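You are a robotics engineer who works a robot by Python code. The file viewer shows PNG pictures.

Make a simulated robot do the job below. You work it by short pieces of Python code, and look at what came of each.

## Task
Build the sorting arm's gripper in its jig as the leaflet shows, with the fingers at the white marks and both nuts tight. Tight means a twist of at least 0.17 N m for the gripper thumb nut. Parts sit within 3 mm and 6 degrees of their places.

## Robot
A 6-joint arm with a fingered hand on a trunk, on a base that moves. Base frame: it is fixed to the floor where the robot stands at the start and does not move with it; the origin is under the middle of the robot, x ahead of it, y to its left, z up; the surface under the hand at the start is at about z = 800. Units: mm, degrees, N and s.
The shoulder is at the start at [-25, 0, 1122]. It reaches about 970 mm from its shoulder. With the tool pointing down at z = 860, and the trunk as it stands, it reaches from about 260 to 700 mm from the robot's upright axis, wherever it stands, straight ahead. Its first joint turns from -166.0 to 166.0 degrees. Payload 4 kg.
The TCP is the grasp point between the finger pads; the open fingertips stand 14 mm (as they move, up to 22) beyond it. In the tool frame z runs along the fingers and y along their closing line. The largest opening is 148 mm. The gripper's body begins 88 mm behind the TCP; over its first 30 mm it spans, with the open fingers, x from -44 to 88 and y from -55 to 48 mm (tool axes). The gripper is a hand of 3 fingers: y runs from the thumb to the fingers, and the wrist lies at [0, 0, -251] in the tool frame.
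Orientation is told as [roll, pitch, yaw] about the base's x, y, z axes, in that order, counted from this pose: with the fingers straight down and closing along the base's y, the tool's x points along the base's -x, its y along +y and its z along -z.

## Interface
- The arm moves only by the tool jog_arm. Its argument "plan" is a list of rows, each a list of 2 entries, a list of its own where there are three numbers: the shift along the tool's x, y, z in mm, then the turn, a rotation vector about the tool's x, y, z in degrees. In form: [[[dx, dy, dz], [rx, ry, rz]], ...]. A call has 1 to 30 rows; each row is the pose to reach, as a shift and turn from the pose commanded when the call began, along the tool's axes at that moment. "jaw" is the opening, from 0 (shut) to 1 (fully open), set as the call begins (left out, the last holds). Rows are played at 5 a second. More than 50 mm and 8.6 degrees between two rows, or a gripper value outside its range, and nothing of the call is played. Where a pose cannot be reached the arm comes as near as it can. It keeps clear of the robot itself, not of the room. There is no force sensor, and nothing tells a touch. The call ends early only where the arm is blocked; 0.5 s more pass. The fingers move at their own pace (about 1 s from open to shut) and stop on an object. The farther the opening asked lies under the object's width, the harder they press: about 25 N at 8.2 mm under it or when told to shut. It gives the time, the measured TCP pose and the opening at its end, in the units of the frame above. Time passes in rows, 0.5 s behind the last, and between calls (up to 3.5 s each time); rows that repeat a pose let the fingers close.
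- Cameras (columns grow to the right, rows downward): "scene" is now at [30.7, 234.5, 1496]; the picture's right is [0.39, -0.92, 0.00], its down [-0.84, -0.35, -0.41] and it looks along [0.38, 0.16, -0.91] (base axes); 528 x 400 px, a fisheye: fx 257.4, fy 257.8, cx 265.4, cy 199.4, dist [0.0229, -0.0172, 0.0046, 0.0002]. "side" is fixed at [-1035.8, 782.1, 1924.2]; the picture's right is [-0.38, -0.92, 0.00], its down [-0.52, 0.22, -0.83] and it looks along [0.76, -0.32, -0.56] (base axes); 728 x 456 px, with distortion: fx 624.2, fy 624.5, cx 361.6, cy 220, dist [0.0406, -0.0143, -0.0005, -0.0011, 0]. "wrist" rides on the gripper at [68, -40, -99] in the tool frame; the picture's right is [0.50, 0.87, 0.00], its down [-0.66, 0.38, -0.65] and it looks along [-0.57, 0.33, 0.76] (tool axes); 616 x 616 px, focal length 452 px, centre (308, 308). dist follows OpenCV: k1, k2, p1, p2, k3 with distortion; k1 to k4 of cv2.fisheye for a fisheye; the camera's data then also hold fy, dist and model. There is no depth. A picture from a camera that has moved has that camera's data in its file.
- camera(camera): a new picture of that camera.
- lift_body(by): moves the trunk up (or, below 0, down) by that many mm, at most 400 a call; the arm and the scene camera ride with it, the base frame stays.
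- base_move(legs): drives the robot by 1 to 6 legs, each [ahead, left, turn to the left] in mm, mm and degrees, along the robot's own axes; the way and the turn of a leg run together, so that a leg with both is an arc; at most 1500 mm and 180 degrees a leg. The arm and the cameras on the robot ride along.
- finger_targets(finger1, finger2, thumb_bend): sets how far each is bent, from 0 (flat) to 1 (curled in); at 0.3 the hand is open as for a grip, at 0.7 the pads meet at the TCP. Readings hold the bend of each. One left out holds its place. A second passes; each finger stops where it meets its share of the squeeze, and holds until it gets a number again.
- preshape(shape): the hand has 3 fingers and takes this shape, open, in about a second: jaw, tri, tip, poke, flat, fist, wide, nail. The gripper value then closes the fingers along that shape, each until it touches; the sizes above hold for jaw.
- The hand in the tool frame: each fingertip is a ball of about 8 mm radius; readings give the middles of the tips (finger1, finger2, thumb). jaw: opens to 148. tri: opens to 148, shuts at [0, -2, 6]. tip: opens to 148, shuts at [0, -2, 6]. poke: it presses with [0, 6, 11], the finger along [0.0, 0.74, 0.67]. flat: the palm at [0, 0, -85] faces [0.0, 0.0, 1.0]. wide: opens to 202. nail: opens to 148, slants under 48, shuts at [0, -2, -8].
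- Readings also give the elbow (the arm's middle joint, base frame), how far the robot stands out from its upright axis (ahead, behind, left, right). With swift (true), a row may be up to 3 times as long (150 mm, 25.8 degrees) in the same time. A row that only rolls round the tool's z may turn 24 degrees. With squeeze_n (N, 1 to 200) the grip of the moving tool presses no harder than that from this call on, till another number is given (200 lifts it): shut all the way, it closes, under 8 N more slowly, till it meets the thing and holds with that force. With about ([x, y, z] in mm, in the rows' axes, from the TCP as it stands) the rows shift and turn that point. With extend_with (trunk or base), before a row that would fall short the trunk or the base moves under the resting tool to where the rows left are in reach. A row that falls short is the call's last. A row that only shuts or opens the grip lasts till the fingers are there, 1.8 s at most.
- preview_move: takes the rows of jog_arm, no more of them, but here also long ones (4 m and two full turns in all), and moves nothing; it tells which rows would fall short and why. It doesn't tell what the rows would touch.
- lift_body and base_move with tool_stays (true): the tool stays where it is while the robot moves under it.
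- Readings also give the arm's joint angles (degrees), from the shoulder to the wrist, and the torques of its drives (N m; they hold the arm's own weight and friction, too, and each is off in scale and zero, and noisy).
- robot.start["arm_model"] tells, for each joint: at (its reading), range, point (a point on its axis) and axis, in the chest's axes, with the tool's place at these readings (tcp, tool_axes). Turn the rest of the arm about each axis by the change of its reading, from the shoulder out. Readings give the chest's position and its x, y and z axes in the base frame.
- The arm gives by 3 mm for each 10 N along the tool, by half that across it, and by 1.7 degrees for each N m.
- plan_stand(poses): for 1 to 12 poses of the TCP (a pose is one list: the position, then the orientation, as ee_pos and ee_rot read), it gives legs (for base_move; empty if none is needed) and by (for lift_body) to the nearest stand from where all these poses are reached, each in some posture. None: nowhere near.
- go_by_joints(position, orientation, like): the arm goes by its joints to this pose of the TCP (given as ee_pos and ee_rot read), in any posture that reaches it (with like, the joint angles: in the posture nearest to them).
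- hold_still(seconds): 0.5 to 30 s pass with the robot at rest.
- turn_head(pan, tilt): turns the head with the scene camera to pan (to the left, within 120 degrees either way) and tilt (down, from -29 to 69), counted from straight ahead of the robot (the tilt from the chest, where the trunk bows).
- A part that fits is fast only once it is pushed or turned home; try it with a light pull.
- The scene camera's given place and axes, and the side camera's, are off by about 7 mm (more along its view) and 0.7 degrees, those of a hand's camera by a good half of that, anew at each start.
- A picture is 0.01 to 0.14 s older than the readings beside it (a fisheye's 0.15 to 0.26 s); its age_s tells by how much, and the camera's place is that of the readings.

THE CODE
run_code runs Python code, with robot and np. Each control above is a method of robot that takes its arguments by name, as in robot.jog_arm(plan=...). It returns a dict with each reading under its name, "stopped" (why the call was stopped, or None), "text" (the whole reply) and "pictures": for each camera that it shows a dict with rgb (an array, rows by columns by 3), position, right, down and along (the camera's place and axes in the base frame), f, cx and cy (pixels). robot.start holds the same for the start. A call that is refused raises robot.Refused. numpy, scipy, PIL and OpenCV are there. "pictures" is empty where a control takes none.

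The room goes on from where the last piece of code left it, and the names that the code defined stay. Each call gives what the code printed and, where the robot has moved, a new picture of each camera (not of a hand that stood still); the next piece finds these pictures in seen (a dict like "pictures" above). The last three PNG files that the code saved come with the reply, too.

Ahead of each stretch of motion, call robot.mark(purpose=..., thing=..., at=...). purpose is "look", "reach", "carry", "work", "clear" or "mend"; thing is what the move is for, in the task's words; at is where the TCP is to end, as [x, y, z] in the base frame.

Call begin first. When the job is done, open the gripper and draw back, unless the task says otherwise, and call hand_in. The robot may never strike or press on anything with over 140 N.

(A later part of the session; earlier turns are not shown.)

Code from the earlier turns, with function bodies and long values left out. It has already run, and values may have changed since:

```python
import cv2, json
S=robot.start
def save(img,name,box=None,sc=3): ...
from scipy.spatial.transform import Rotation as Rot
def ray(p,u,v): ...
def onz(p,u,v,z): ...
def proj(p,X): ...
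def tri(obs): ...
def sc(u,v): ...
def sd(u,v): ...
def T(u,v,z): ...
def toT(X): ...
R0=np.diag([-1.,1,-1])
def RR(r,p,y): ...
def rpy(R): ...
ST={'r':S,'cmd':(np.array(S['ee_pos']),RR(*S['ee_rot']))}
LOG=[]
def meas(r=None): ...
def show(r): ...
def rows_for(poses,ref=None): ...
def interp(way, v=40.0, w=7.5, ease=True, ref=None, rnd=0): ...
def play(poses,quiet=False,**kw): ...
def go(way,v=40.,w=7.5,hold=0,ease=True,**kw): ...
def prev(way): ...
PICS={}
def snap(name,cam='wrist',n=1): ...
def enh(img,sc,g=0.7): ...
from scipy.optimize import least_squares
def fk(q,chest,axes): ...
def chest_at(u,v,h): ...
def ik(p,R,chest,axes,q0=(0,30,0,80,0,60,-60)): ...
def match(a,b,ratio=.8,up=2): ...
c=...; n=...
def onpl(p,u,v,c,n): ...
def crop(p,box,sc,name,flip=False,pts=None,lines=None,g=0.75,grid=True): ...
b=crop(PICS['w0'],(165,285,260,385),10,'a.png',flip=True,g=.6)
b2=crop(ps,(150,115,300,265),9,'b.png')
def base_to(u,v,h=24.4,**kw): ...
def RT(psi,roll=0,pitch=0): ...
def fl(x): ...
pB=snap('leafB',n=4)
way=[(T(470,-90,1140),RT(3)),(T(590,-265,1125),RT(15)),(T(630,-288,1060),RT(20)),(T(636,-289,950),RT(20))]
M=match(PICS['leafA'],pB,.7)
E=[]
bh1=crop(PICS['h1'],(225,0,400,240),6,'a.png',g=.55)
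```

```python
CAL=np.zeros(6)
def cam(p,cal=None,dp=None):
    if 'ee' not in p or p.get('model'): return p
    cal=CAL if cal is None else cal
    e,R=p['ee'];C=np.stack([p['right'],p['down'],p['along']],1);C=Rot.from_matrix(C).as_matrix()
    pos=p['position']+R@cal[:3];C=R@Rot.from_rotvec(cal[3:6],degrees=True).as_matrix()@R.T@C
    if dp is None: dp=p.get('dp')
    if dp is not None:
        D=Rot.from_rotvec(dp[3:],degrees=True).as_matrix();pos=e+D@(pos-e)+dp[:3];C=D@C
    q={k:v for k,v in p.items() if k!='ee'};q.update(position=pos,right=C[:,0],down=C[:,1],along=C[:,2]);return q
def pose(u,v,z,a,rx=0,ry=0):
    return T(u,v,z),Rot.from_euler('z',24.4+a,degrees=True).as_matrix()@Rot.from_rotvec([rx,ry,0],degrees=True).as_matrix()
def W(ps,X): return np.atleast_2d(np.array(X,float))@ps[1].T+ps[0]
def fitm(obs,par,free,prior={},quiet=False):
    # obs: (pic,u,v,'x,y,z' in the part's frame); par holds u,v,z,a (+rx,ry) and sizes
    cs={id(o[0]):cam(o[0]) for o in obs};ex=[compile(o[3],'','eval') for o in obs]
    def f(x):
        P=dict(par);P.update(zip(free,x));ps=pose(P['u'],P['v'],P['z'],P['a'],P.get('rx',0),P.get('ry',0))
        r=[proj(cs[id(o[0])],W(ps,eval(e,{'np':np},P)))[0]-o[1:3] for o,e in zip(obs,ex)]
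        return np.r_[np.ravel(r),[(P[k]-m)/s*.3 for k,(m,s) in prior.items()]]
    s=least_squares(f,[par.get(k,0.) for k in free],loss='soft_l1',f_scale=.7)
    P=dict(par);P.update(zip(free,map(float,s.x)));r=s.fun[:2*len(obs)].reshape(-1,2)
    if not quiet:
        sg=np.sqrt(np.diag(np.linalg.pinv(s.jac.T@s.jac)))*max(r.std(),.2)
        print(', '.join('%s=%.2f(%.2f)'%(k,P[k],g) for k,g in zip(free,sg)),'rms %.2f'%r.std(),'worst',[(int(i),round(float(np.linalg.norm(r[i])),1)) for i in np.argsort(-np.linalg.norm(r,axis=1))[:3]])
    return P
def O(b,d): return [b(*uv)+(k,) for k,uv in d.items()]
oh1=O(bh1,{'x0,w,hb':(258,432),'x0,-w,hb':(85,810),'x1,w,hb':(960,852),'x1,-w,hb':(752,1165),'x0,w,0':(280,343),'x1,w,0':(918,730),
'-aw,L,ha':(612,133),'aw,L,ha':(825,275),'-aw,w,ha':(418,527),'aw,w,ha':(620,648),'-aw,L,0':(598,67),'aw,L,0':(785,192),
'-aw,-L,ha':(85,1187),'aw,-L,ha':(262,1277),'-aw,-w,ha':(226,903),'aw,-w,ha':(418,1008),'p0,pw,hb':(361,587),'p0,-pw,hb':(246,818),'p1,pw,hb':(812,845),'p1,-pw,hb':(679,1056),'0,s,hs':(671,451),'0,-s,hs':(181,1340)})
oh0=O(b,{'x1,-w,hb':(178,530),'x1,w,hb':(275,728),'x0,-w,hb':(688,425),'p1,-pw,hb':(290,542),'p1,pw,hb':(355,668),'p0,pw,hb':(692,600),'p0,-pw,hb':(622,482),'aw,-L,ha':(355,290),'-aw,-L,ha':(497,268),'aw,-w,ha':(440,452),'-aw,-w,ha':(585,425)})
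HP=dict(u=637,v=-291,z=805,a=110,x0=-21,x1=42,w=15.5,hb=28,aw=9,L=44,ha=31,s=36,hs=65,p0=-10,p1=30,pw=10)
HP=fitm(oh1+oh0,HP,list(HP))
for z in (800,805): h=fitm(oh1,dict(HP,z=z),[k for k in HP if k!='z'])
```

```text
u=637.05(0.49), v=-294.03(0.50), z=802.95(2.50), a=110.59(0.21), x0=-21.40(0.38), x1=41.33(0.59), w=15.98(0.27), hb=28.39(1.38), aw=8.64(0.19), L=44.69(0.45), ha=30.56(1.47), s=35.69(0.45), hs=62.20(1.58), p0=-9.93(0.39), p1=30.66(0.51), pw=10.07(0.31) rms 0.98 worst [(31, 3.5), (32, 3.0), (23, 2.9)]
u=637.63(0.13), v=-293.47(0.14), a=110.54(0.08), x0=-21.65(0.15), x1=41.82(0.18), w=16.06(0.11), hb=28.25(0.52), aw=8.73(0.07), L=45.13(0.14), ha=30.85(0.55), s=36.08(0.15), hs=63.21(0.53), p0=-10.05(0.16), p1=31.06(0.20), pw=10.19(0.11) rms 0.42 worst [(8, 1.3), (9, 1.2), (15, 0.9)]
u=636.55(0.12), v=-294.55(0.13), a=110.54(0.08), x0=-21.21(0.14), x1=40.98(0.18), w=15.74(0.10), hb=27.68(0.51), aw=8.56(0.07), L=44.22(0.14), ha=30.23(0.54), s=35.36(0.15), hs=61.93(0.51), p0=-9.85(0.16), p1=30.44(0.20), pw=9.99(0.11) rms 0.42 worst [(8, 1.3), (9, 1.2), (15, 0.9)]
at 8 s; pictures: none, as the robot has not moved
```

```python
def rebase():
    ST['cmd']=(meas()[0],ST['cmd'][1])
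def circ(c,r,R=np.eye(3),n=33):
    t=np.linspace(0,2*np.pi,n);return np.array(c)+np.stack([r*np.cos(t),r*np.sin(t),0*t],1)@R.T
def tipl(p,r=8):
    e,R=p['ee'];q=cam(p);out=[]
    for t in p['tips']:
        X=e+R@np.array(t);d=X-q['position'];d/=np.linalg.norm(d);a=np.cross(d,q['down']);a/=np.linalg.norm(a)
        out.append((circ(X,r,np.stack([a,np.cross(d,a),d],1)),(255,255,0)))
    return out
def prism(poly,z0,z1):
    poly=np.array(poly,float);t=np.c_[poly,np.full(len(poly),z1)];bo=np.c_[poly,np.full(len(poly),z0)]
    return [np.r_[t,t[:1]],np.r_[bo,bo[:1]]]+[np.array([a,b_]) for a,b_ in zip(t,bo)]
def box(x0,x1,y0,y1,z0,z1): return prism([(x0,y0),(x1,y0),(x1,y1),(x0,y1)],z0,z1)
def pp(P): return pose(P['u'],P['v'],P['z'],P['a'],P.get('rx',0),P.get('ry',0))
def WL(P,Ls): 
    ps=pp(P) if isinstance(P,dict) else P
    return [W(ps,L) for L in Ls]
def hous(P): return box(P['x0'],P['x1'],-P['w'],P['w'],0,P['hb'])+box(-P['aw'],P['aw'],P['w'],P['L'],0,P['ha'])+box(-P['aw'],P['aw'],-P['w'],-P['L'],0,P['ha'])+box(P['p0'],P['p1'],-P['pw'],P['pw'],P['hb'],P['hb'])+[circ((0,s*P['s'],P['hs']),2) for s in(1,-1)]
rebase()
go([(T(636,-291.2,885),RT(20.5))],v=30)
p=snap('h2',n=3)
bh2=crop(cam(p),(0,0,616,616),2.5,'a.png',lines=WL(HP,hous(HP))+tipl(p),g=.6)
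```

```text
t 9.1 pos [699.8, -5.5, 882.1] T [ 635.  -294.1  882.1] rot [0.0, 0.0, 44.8] gap 88.8 stopped None
  q [13.2, 49.0, 0.0, 67.9, 2.2, 55.7, -124.1] tau [0.54, -23.58, 0.29, -4.12, 0.06, 0.13, 0.01] base [99.5, -125.5, 24.9] chest [47.5, -151.3, 1126.0]
  tips [[44.9, 26.1, 6.8], [-45.5, 25.8, 6.4], [0.3, -53.5, 6.2]] bend [0.46, 0.46, 0.46]
at 9 s; pictures: scene, wrist, side, a.png
```

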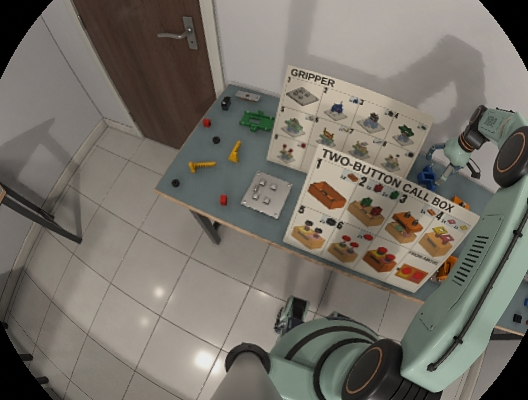

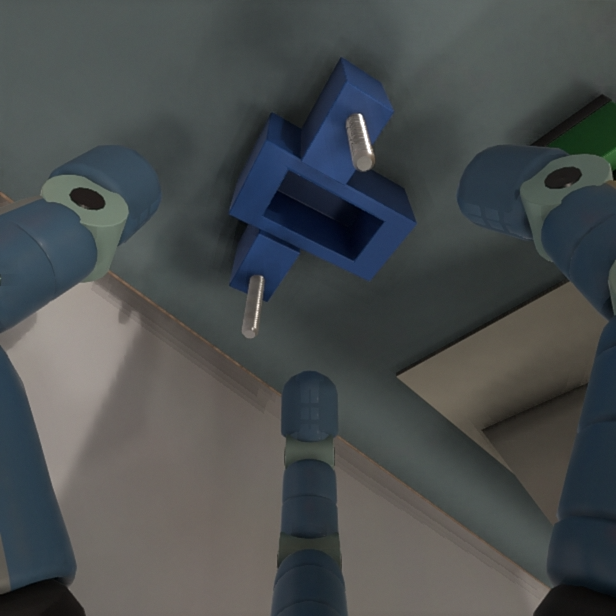

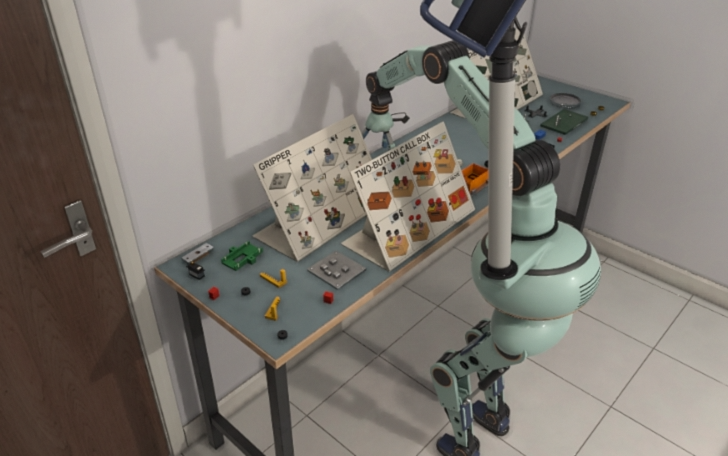

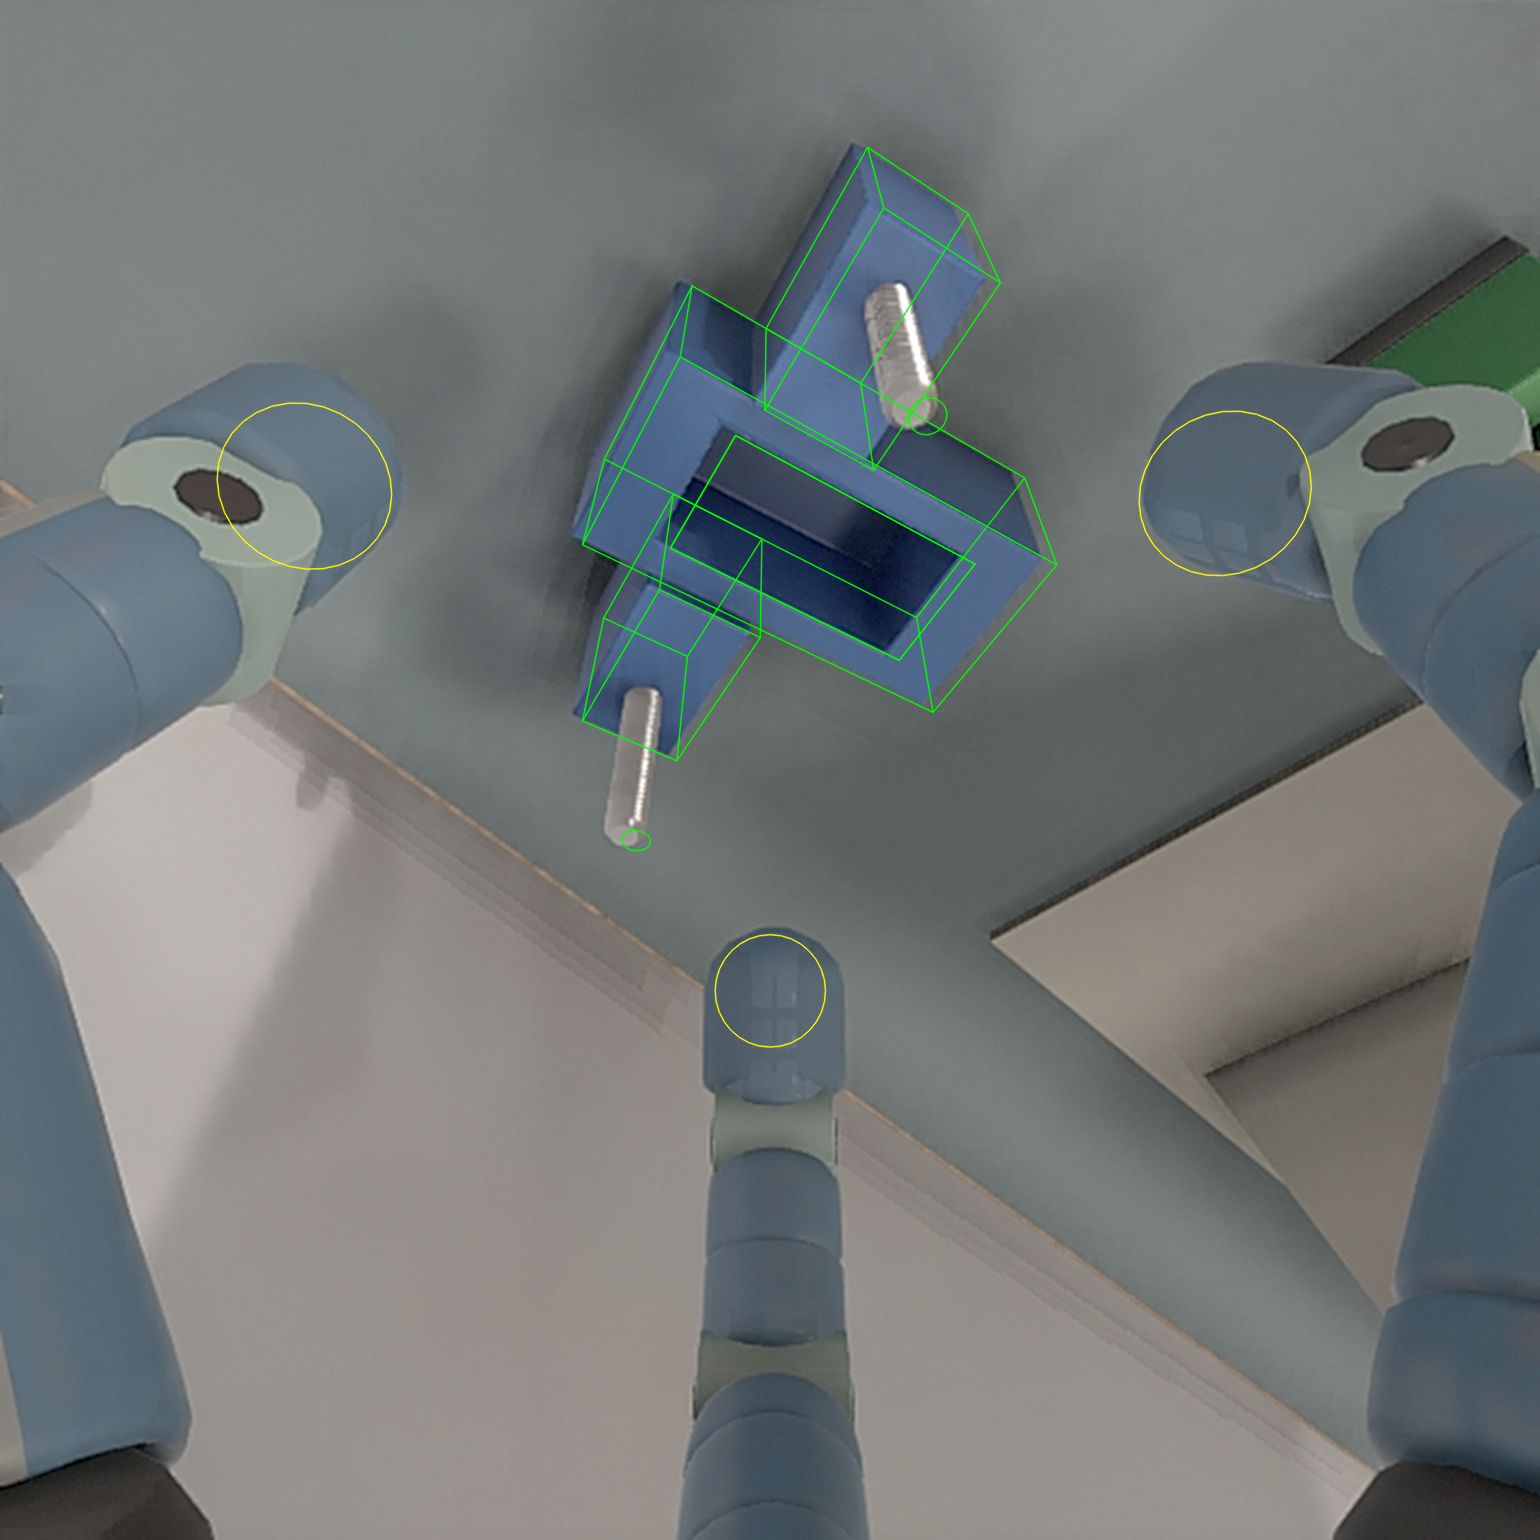

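```python
from scipy.ndimage import map_coordinates, gaussian_filter
def solid(poly,z0,z1):
    poly=np.array(poly,float);c=poly.mean(0);N=[];D=[]
    for a,b_ in zip(poly,np.roll(poly,-1,0)):
        nn=np.array([b_[1]-a[1],a[0]-b_[0]]);nn/=np.linalg.norm(nn)
        if nn@(c-a)>0: nn=-nn
        N.append([nn[0],nn[1],0]);D.append(nn@a)
    N+=[[0,0,1],[0,0,-1]];D+=[max(z0,z1),-min(z0,z1)]
    return np.array(N,float),np.array(D,float)
def sbox(x0,x1,y0,y1,z0,z1): return solid([(x0,y0),(x1,y0),(x1,y1),(x0,y1)],z0,z1)
def scyl(x,y,r,z0,z1): return solid(circ((x,y,0),r,n=13)[:-1,:2],z0,z1)
def hidden(o,X,sols,eps=.25):
    h=np.zeros(len(X),bool);d=X-o
    for N,D in sols:
        a=d@N.T;b_=(D-eps)-N@o
        with np.errstate(divide='ignore',invalid='ignore'): t=b_/a
        lo=np.where(a<0,t,-np.inf).max(1);hi=np.where(a>0,t,np.inf).min(1)
        h|=(np.maximum(lo,0)<np.minimum(hi,1))
    return h
def finger_hide(p,Xw,rad=11.5):
    if 'ee' not in p or p.get('model'): return np.zeros(len(Xw),bool)
    e,R=p['ee'];o=cam(p)['position'];h=np.zeros(len(Xw),bool);d=Xw-o;L=np.linalg.norm(d,axis=1);d=d/L[:,None]
    for t in p['tips']:
        t=np.array(t,float);r=np.hypot(*t[:2]);u=np.array([t[0]/r,t[1]/r,0])
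        chain=[t+u*1.5,t+u*7+[0,0,-22],t+u*14+[0,0,-45],u*38+[0,0,-88]]
        for a,b_ in zip(chain[:-1],chain[1:]):
            for s in np.linspace(0,1,6):
                C=e+R@(a+(b_-a)*s)-o;tt=d@C
                h|=(np.linalg.norm(C-d*tt[:,None],axis=1)<rad)&(tt<L+3)
    return h
def segs(Ls): return np.array([[a,b_] for L in Ls for a,b_ in zip(L[:-1],L[1:]) if np.linalg.norm(a-b_)>1e-6])
def cylsil(x,y,r,z0,z1,o):
    d=np.array([x-o[0],y-o[1]]);D=np.linalg.norm(d);d/=D;nn=np.array([-d[1],d[0]]);s=min(r/D,.99)
    return [np.array([[*(np.array([x,y])+r*(sg*nn*np.sqrt(1-s*s)-d*s)),z] for z in (z0,z1)]) for sg in (1,-1)]
def grad(p):
    if '_g' not in p:
        im=(p['rgb'].astype(np.float32)/255)**.6*255
        p['_g']=np.stack([gaussian_filter(im[...,k],.6) for k in range(3)])
    return p['_g']
def efit(pics,model,par,free,prior={},srch=(6,3,1.5,1.5),step=1.5,thr=2.5,occ=None,excl=None,quiet=False,fh=11.5):
    # model(P,o)->(lines,solids) in the part's frame; o is the camera in that frame
    if isinstance(pics,dict): pics=[pics]
    P=dict(par)
    for k in free: P.setdefault(k,0.)
    cs=[cam(p) for p in pics]
    for sr in srch:
        data=[]
        for p,q in zip(pics,cs):
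            ps=pp(P);o=(q['position']-ps[0])@ps[1];Ls,sols=model(P,o);sg=segs(Ls);I=[];Tt=[]
            for i,s in enumerate(sg):
                L=np.linalg.norm(s[1]-s[0]);m=max(1,int(L/step))
                for j in range(m): I.append(i);Tt.append((j+.5)/m)
            I=np.array(I);Tt=np.array(Tt)[:,None];X=sg[I,0]*(1-Tt)+sg[I,1]*Tt;Dr=sg[I,1]-sg[I,0];Dr/=np.linalg.norm(Dr,axis=1)[:,None]
            Xw=W(ps,X);ok=~hidden(o,X,sols)
            if fh: ok&=~finger_hide(p,Xw,fh)
            for (ops,osol) in (occ or []): ok&=~hidden((q['position']-ops[0])@ops[1],(Xw-ops[0])@ops[1],osol,eps=-.7)
            uv=proj(q,Xw);tv=proj(q,W(ps,X+.1*Dr))-uv;tv/=np.linalg.norm(tv,axis=1)[:,None]+1e-9;nv=np.stack([-tv[:,1],tv[:,0]],1)
            H_,W_=p['rgb'].shape[:2];ok&=(uv[:,0]>3)&(uv[:,0]<W_-4)&(uv[:,1]>3)&(uv[:,1]<H_-4)
            for poly in (excl or []): ok&=np.array([cv2.pointPolygonTest(np.array(poly,np.float32),(float(a),float(b_)),False)<0 for a,b_ in uv])
            I,Tt,uv,nv,tv=I[ok],Tt[ok],uv[ok],nv[ok],tv[ok]
            ss=np.arange(-sr-.75,sr+.76,.25);G=grad(p);prof=0
            for da in (-1,0,1):
                pt=uv[:,None]+ss[None,:,None]*nv[:,None]+da*tv[:,None]
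                prof=prof+np.stack([map_coordinates(G[k],[pt[...,1],pt[...,0]],order=1,mode='nearest') for k in range(3)],-1)/3
            g=np.linalg.norm(prof[:,4:]-prof[:,:-4],axis=2);s2=ss[2:-2]
            pk=(g[:,1:-1]>=g[:,:-2])&(g[:,1:-1]>=g[:,2:]);sc_=np.where(pk,np.minimum(g[:,1:-1],25)*np.exp(-.5*(s2[1:-1]/sr)**2),0)
            j=sc_.argmax(1)+1;ar=np.arange(len(j));gm=g[ar,j];good=(sc_.max(1)>0)&(gm>thr)
            den=g[ar,j-1]-2*gm+g[ar,j+1];off=s2[j]+.25*np.clip(.5*(g[ar,j-1]-g[ar,j+1])/np.where(np.abs(den)<1e-6,-1,den),-1,1)
            data.append((q,o,I[good],Tt[good],(uv+off[:,None]*nv)[good],nv[good],np.minimum(gm[good]/8,1)))
        def f(x):
            Q=dict(P);Q.update(zip(free,x));ps=pp(Q);r=[]
            for q,o,I,Tt,tg,nv,wt in data:
                sg=segs(model(Q,o)[0]);X=sg[I,0]*(1-Tt)+sg[I,1]*Tt
                r.append(((proj(q,W(ps,X))-tg)*nv).sum(1)*wt)
            return np.r_[np.concatenate(r),[(Q[k]-m)/s*.5 for k,(m,s) in prior.items()]]
        s=least_squares(f,[P[k] for k in free],loss='cauchy',f_scale=max(.35,sr/5),max_nfev=25,diff_step=None)
        P.update(zip(free,map(float,s.x)))
    if not quiet:
        sg=np.sqrt(np.diag(np.linalg.pinv(s.jac.T@s.jac)))*.5
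        print(', '.join('%s=%.2f(%.2f)'%(k,P[k],g) for k,g in zip(free,sg)),'| n',len(s.fun),'med %.2f'%np.median(np.abs(s.fun)))
    return P
def vis(p,model,P,col=(0,255,0),occ=None):
    q=cam(p);ps=pp(P);o=(q['position']-ps[0])@ps[1];Ls,sols=model(P,o);out=[]
    for a,b_ in segs(Ls):
        m=max(1,int(np.linalg.norm(a-b_)/1.));t=np.linspace(0,1,m+1)[:,None];X=a*(1-t)+b_*t;Xm=(X[1:]+X[:-1])/2;h=hidden(o,Xm,sols)
        for (ops,osol) in (occ or []): h|=hidden((q['position']-ops[0])@ops[1],(W(ps,Xm)-ops[0])@ops[1],osol)
        out+=[(W(ps,X[i:i+2]),col) for i in range(m) if not h[i]]
    return out
def mh(P,o):
    Ls=hous(P)[:-2];sol=[sbox(P['x0'],P['x1'],-P['w'],P['w'],0,P['hb']),sbox(-P['aw'],P['aw'],P['w']-1,P['L'],0,P['ha']),sbox(-P['aw'],P['aw'],-P['w']+1,-P['L'],0,P['ha'])]
    for s in (1,-1): Ls+=cylsil(0,s*P['s'],P['sr'],P['ha']+1,P['hs']-2,o);sol.append(scyl(0,s*P['s'],P['sr'],P['ha'],P['hs']))
    return Ls,sol
HP['sr']=3.
A=efit(PICS['h1'],mh,HP,'u v a x0 x1 w hb aw L ha s p0 p1 pw sr'.split())
B=efit(PICS['h2'],mh,dict(A,v=A['v']-2),'u v z a rx ry'.split())
B2=efit(PICS['h2'],mh,dict(A,v=A['v']-2),'u v z a'.split())
for r in [S]+LOG:
    p,R,_=fk(r['joint angles'],r['chest position'],r['chest axes']);print(toT(r['ee_pos']),toT(p-r['ee_pos']),r['ee_rot'],rpy(R))
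bh2=crop(cam(PICS['h2']),(200,40,440,350),4,'a.png',lines=vis(PICS['h2'],mh,B2),g=.6)
```

```text
u=636.73(0.06), v=-294.43(0.06), a=110.53(0.04), x0=-21.34(0.07), x1=41.42(0.09), w=15.58(0.04), hb=29.20(0.24), aw=8.63(0.03), L=44.25(0.08), ha=32.71(0.31), s=35.42(0.09), p0=-10.26(0.08), p1=30.18(0.08), pw=10.32(0.03), sr=2.96(0.04) | n 649 med 0.15
u=637.97(0.03), v=-295.76(0.05), z=801.20(0.09), a=110.52(0.03), rx=-0.21(0.07), ry=0.04(0.06) | n 637 med 0.22
u=637.91(0.03), v=-295.73(0.04), z=801.10(0.10), a=110.53(0.03) | n 637 med 0.23
[ 353.7 -199.5 1105.3] [ 0.9 -0.7 -0.7] [0.0, 0.0, 0.0] [-0. -0. -0.]
[ 449.3   60.  1139.1] [-0.5 -0.4 -0.5] [0.0, 0.0, -5.5] [ 0.1 -0.1 -5.5]
[ 418.    85.9 1140. ] [ 0.1  0.5 -0.8] [0.2, 0.0, 19.6] [ 0.3 -0.  19.5]
[ 635.7 -286.6  950.5] [ 0.1 -1.5  0.3] [-0.1, -0.1, 44.3] [ 0.  -0.  44.3]
[ 635.  -294.1  882.1] [-0.4 -0.4 -0.9] [0.0, 0.0, 44.8] [ 0.1  0.1 44.8]
at 9 s; pictures: a.png
```

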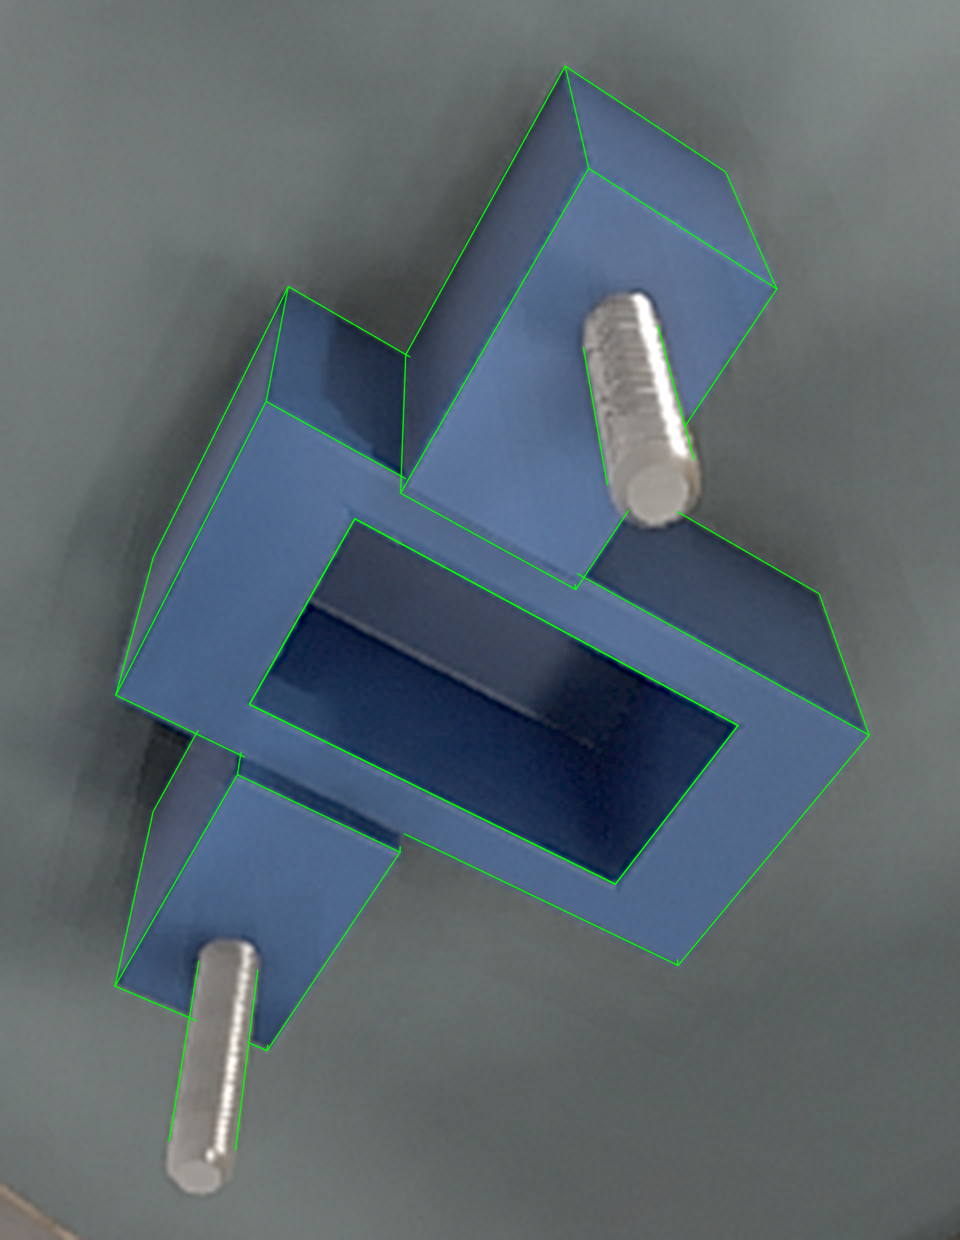

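```python
HP=dict(A)
def rel(d,dpsi=0): 
    p,R=ST['cmd'];return (p+T(*d),Rot.from_euler('z',dpsi,degrees=True).as_matrix()@R)
go([rel((1.7,1.6,-52.6),.1)],v=20)
snap('h3',n=2)
B3=efit(PICS['h3'],mh,B2,'u v z a'.split())
def grip(j,n=1,**kw): return play([ST['cmd']]*n,jaw=j,**kw)
def inhand(P,p):
    e,R=p['ee'];a,B_=pp(P);return R.T@(a-e),R.T@B_
def ihs(P,p):
    t,B_=inhand(P,p);Q=R0@B_;return np.round(t,2),np.round(Rot.from_matrix(Q).as_euler('zyx',degrees=True),2)
print(*ihs(B3,PICS['h3']))
```

```text
t 10.3 pos [700.7, -1.1, 830.1] T [ 637.7 -290.5  830.1] rot [0.0, 0.1, 44.8] gap 88.8 stopped None
  q [12.8, 54.1, 0.0, 66.7, 2.2, 51.7, -123.8] tau [0.22, -24.08, 0.29, -3.71, 0.04, 0.13, 0.04] base [99.4, -125.5, 24.9] chest [47.5, -151.4, 1125.9]
  tips [[44.9, 26.1, 6.8], [-45.5, 25.8, 6.4], [0.3, -53.5, 6.2]] bend [0.46, 0.46, 0.46]
u=638.84(0.02), v=-294.13(0.03), z=800.77(0.06), a=110.71(0.03) | n 618 med 0.30
[ 0.1 -3.8 29.3] [90.3 -0.1 -0. ]
at 10 s; pictures: scene, wrist, side
```

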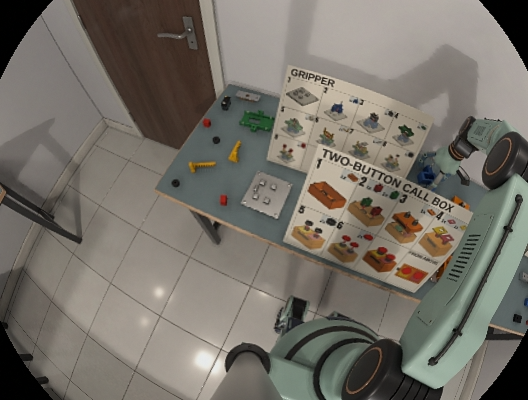

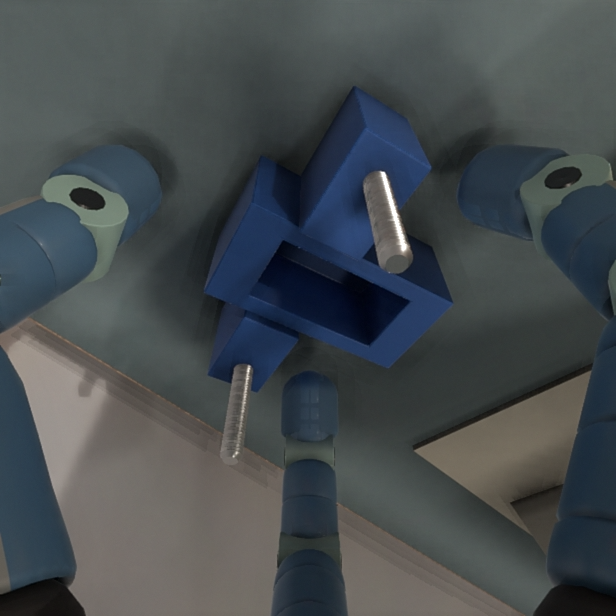

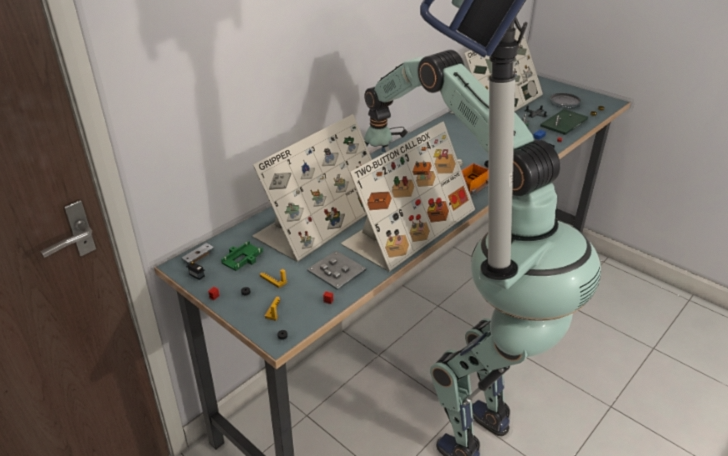

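```python
grip(0.0,squeeze_n=20)
p=snap('h4',n=2)
B4=efit(p,mh,B3,'u v z a rx ry'.split(),srch=(10,6,3,1.5,1.5))
print(*ihs(B4,p))
crop(cam(p),(100,40,520,500),3,'a.png',lines=vis(p,mh,B4)+tipl(p),g=.6)
```

```text
t 12.4 pos [700.5, -1.0, 830.5] T [ 637.5 -290.3  830.5] rot [0.0, 0.0, 44.8] gap 40.7 stopped None
  q [12.8, 54.0, 0.0, 66.8, 2.2, 51.6, -123.8] tau [0.85, -23.76, 0.33, -4.1, -0.03, 0.14, 0.01] base [99.4, -125.5, 24.9] chest [47.4, -151.3, 1126.0]
  tips [[23.7, 13.1, 5.5], [-22.7, 14.4, 6.1], [-0.3, -32.3, 5.5]] bend [0.6, 0.6, 0.58]
u=638.75(0.04), v=-292.99(0.04), z=800.79(0.06), a=110.60(0.03), rx=-0.21(0.07), ry=-0.19(0.06) | n 507 med 0.29
[-0.2 -3.  29.7] [90.2 -0.2  0.2]
at 12 s; pictures: scene, wrist, side, a.png
```

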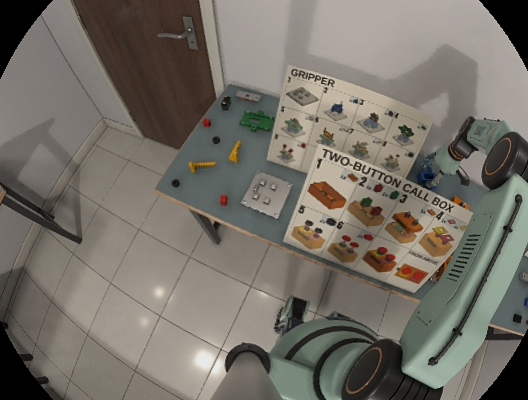

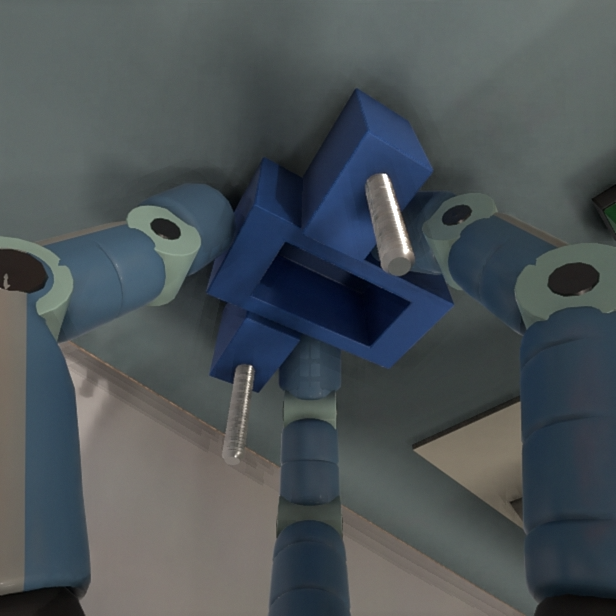

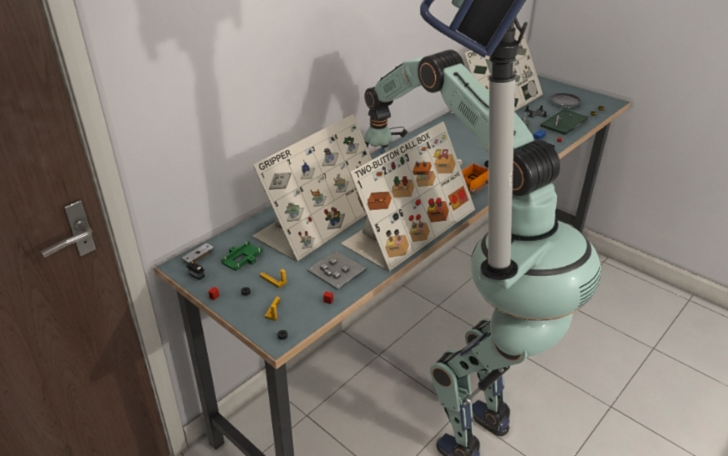

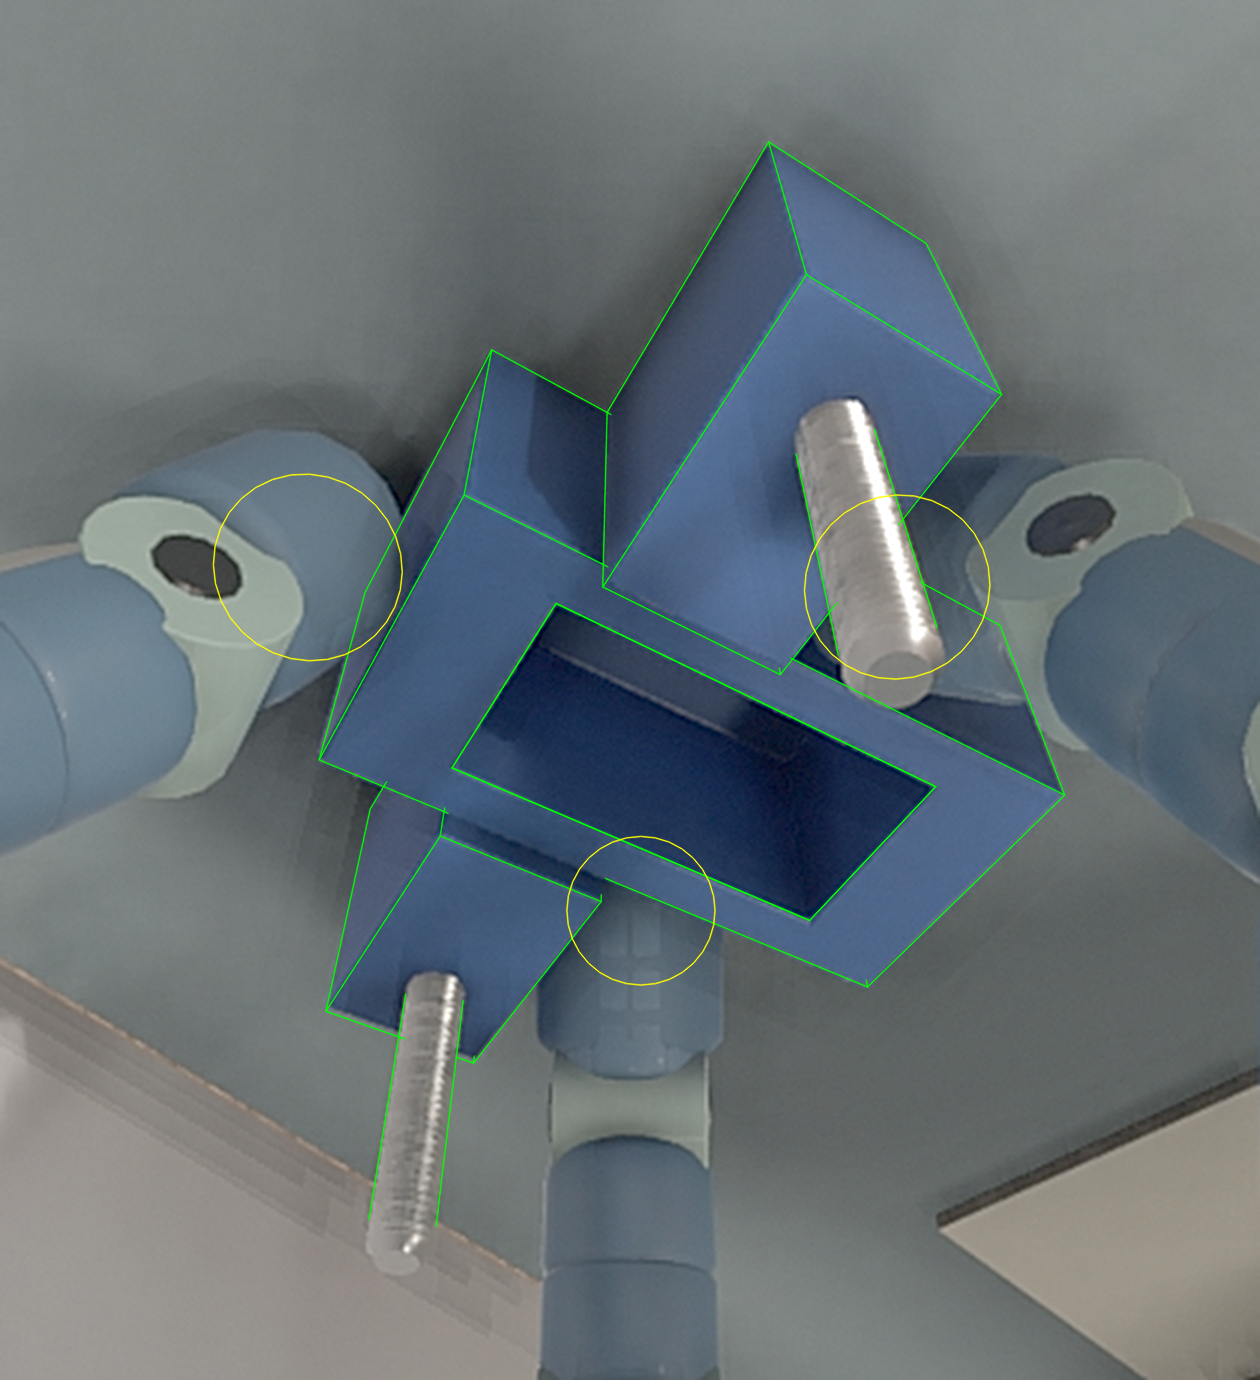

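```python
tg={'jig':(369,208,835),'cover':(712,425,822),'servo':(644,480,835),'padB':(300,307,818),'nutB':(289,476,812),'padA':(536,502,818)}
for (u,v) in [(30,300),(40,330),(40,370),(55,400),(20,350)]:
    s=''
    for k,x in tg.items():
        az=np.degrees(np.arctan2(x[1]-v,x[0]-u))
        q,e,pts=ik(T(*x),RT(az-60),*chest_at(u,v,24.4),q0=(-az,30,0,80,0,60,-30));s+=' %s q1 %.0f q2 %.0f q4 %.0f q6 %.0f e%.0f|'%(k,q[0],q[1],q[3],q[5],e)
    print(u,v,s)
print(robot.plan_stand(poses=[fl(T(*x))+[0,0,-40] for x in tg.values()])['text'])
print(toT(onz(*b2(675,1335),800)),toT(onz(*b2(100,1328),800)),toT(onz(*b2(500,45),800)),toT(onz(*b2(100,520),800)))
```

```text
30 300  jig q1 14 q2 27 q4 129 q6 16 e0| cover q1 -10 q2 74 q4 25 q6 73 e0| servo q1 -16 q2 57 q4 59 q6 56 e0| padB q1 -1 q2 26 q4 143 q6 3 e0| nutB q1 -31 q2 30 q4 136 q6 8 e0| padA q1 -21 q2 46 q4 88 q6 39 e0|
40 330  jig q1 19 q2 27 q4 130 q6 16 e0| cover q1 -8 q2 68 q4 39 q6 66 e0| servo q1 -13 q2 54 q4 65 q6 53 e0| padB q1 5 q2 26 q4 145 q6 2 e0| nutB q1 -27 q2 28 q4 141 q6 5 e0| padA q1 -18 q2 44 q4 93 q6 36 e0|
40 370  jig q1 25 q2 29 q4 127 q6 18 e0| cover q1 -4 q2 66 q4 41 q6 65 e0| servo q1 -10 q2 53 q4 68 q6 51 e0| padB q1 12 q2 26 q4 144 q6 3 e0| nutB q1 -21 q2 28 q4 143 q6 3 e0| padA q1 -14 q2 42 q4 96 q6 34 e0|
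55 400  jig q1 30 q2 29 q4 127 q6 18 e0| cover q1 -2 q2 62 q4 50 q6 60 e0| servo q1 -7 q2 50 q4 74 q6 48 e0| padB q1 19 q2 26 q4 145 q6 3 e0| nutB q1 -16 q2 27 q4 148 q6 -3 e0| padA q1 -11 q2 40 q4 101 q6 31 e0|
20 350  jig q1 21 q2 29 q4 125 q6 19 e0| cover q1 -6 q2 76 q4 20 q6 76 e0| servo q1 -11 q2 57 q4 60 q6 56 e0| padB q1 8 q2 26 q4 141 q6 5 e0| nutB q1 -23 q2 28 q4 139 q6 6 e0| padA q1 -16 q2 45 q4 90 q6 38 e0|
legs: [[75.0, 375.0, 0.0]]
by: -200.0
[250.6 309.1 800. ] [249.9 496.6 800. ] [762.1 402.7 800. ] [545.1 535.3 800. ]
at 12 s; pictures: scene, wrist, side
```

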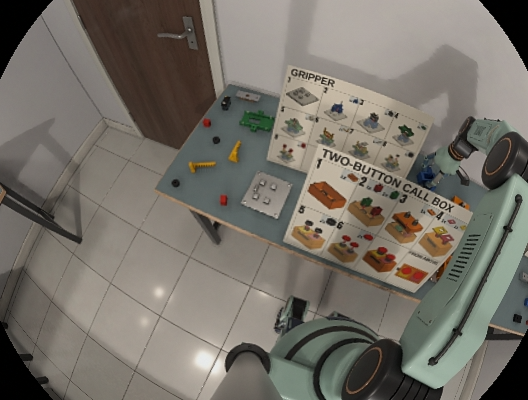

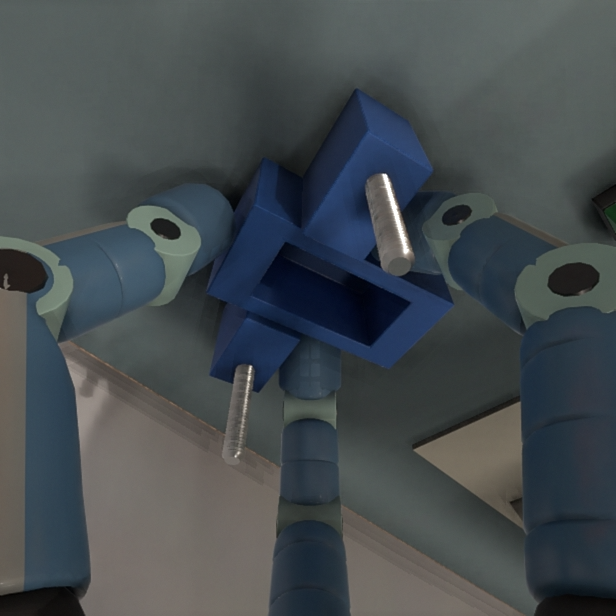

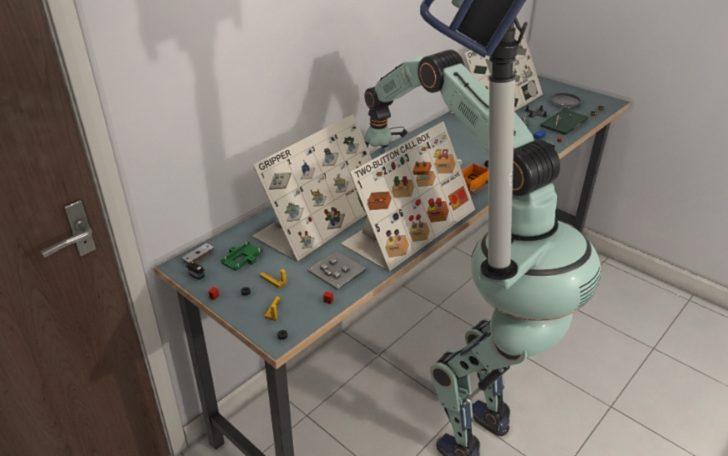

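```python
X,e=tri([(PICS['leafA'],437,10),(PICS['leafB'],372,127)]);print('cb corner',toT(X),e)
robot.mark(purpose='carry',thing='gripper housing',at=fl(T(369,205,838)))
p0=toT(ST['cmd'][0])
way=[(T(p0[0],p0[1],860),RT(20.5),20),(T(620,-292,1080),RT(-35)),(T(560,-290,1140),RT(-55)),(T(375,-280,1145),RT(-110))]
prev(way)
go(way,v=45,w=8.3)
```

```text
cb corner [ 391.1  100.5 1066.5] [1.16, 1.16]
every row is in reach
fingertips at the last pose, as now bent (base frame): [[470.0, -77.0, 1137.0], [473.0, -123.0, 1138.0], [426.0, -103.0, 1137.0]]
t 16.7 pos [456.2, -102.7, 1143.2] T [ 373.  -282.  1143.2] rot [0.1, -0.1, -85.4] gap 39.3 stopped None
  q [21.9, -5.6, 0.0, 111.4, 3.1, 66.8, -2.3] tau [-0.56, -9.65, 0.27, -4.97, 0.03, 0.26, 0.04] base [99.5, -125.5, 24.9] chest [47.7, -151.3, 1126.0]
  tips [[21.3, 12.7, 4.8], [-21.3, 13.0, 5.1], [0.3, -28.3, 6.2]] bend [0.62, 0.61, 0.58]
at 17 s; pictures: scene, wrist, side
```

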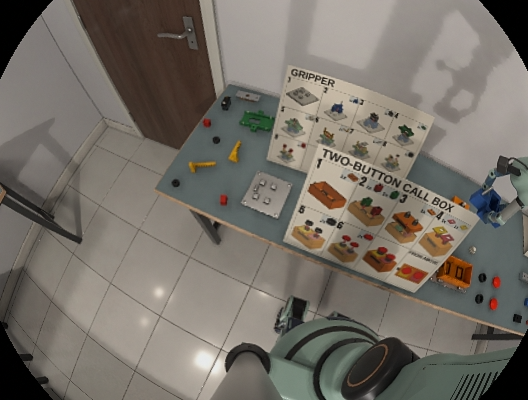

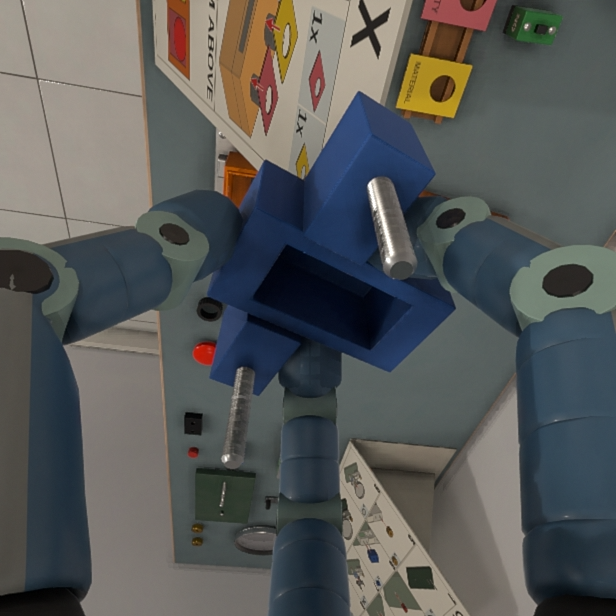

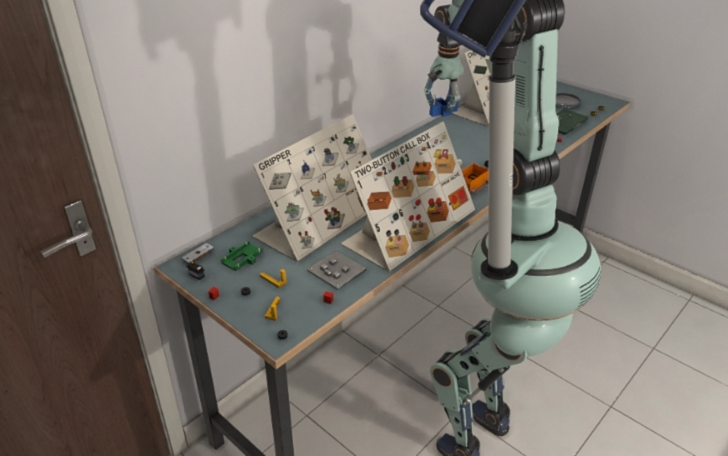

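```python
p=snap('h5',n=2);s3=snap('s3','scene',6)
def fromhand(ih,p,P):
    e,R=p['ee'];a=e+R@ih[0];B_=R@ih[1];Bz=Rot.from_euler('z',-24.4,degrees=True).as_matrix()@B_
    yaw=np.degrees(np.arctan2(Bz[1,0]-Bz[0,1],Bz[0,0]+Bz[1,1]));rv=Rot.from_matrix(Rot.from_euler('z',-yaw,degrees=True).as_matrix()@Bz).as_rotvec(degrees=True)
    t=toT(a);return dict(P,u=t[0],v=t[1],z=t[2],a=yaw,rx=rv[0],ry=rv[1])
B5=efit(p,mh,fromhand(inhand(B4,PICS['h4']),p,B4),'u v z a rx ry'.split());print(*ihs(B5,p))
bs3=crop(s3,(430,200,528,310),8,'a.png')
print(toT(onz(s3,473.5,250.5,812)))
r=base_to(38,340)
```

```text
u=371.28(0.03), v=-278.48(0.05), z=1116.77(0.06), a=-20.09(0.03), rx=-0.12(0.06), ry=-0.37(0.06) | n 463 med 0.24
[ 2.8 -2.9 26.4] [89.7 -0.   0.3]
[ 453.1 -522.6  812. ]
t 21.9 pos [249.4, 344.5, 1144.0] T [ 369.4  210.7 1144. ] rot [0.0, -0.1, -85.5] gap 39.3 stopped None
  q [21.8, -5.5, 0.0, 111.2, 3.1, 67.0, -2.4] tau [-0.2, -9.78, 0.34, -4.65, 0.05, 0.18, 0.06] base [-110.2, 317.7, 24.9] chest [-157.0, 297.5, 1126.2]
  tips [[20.9, 11.4, 4.7], [-21.3, 13.0, 5.1], [0.3, -28.3, 6.2]] bend [0.61, 0.61, 0.58]
base T [ 30.9 334.8   0. ]
at 22 s; pictures: scene, wrist, side, a.png
```

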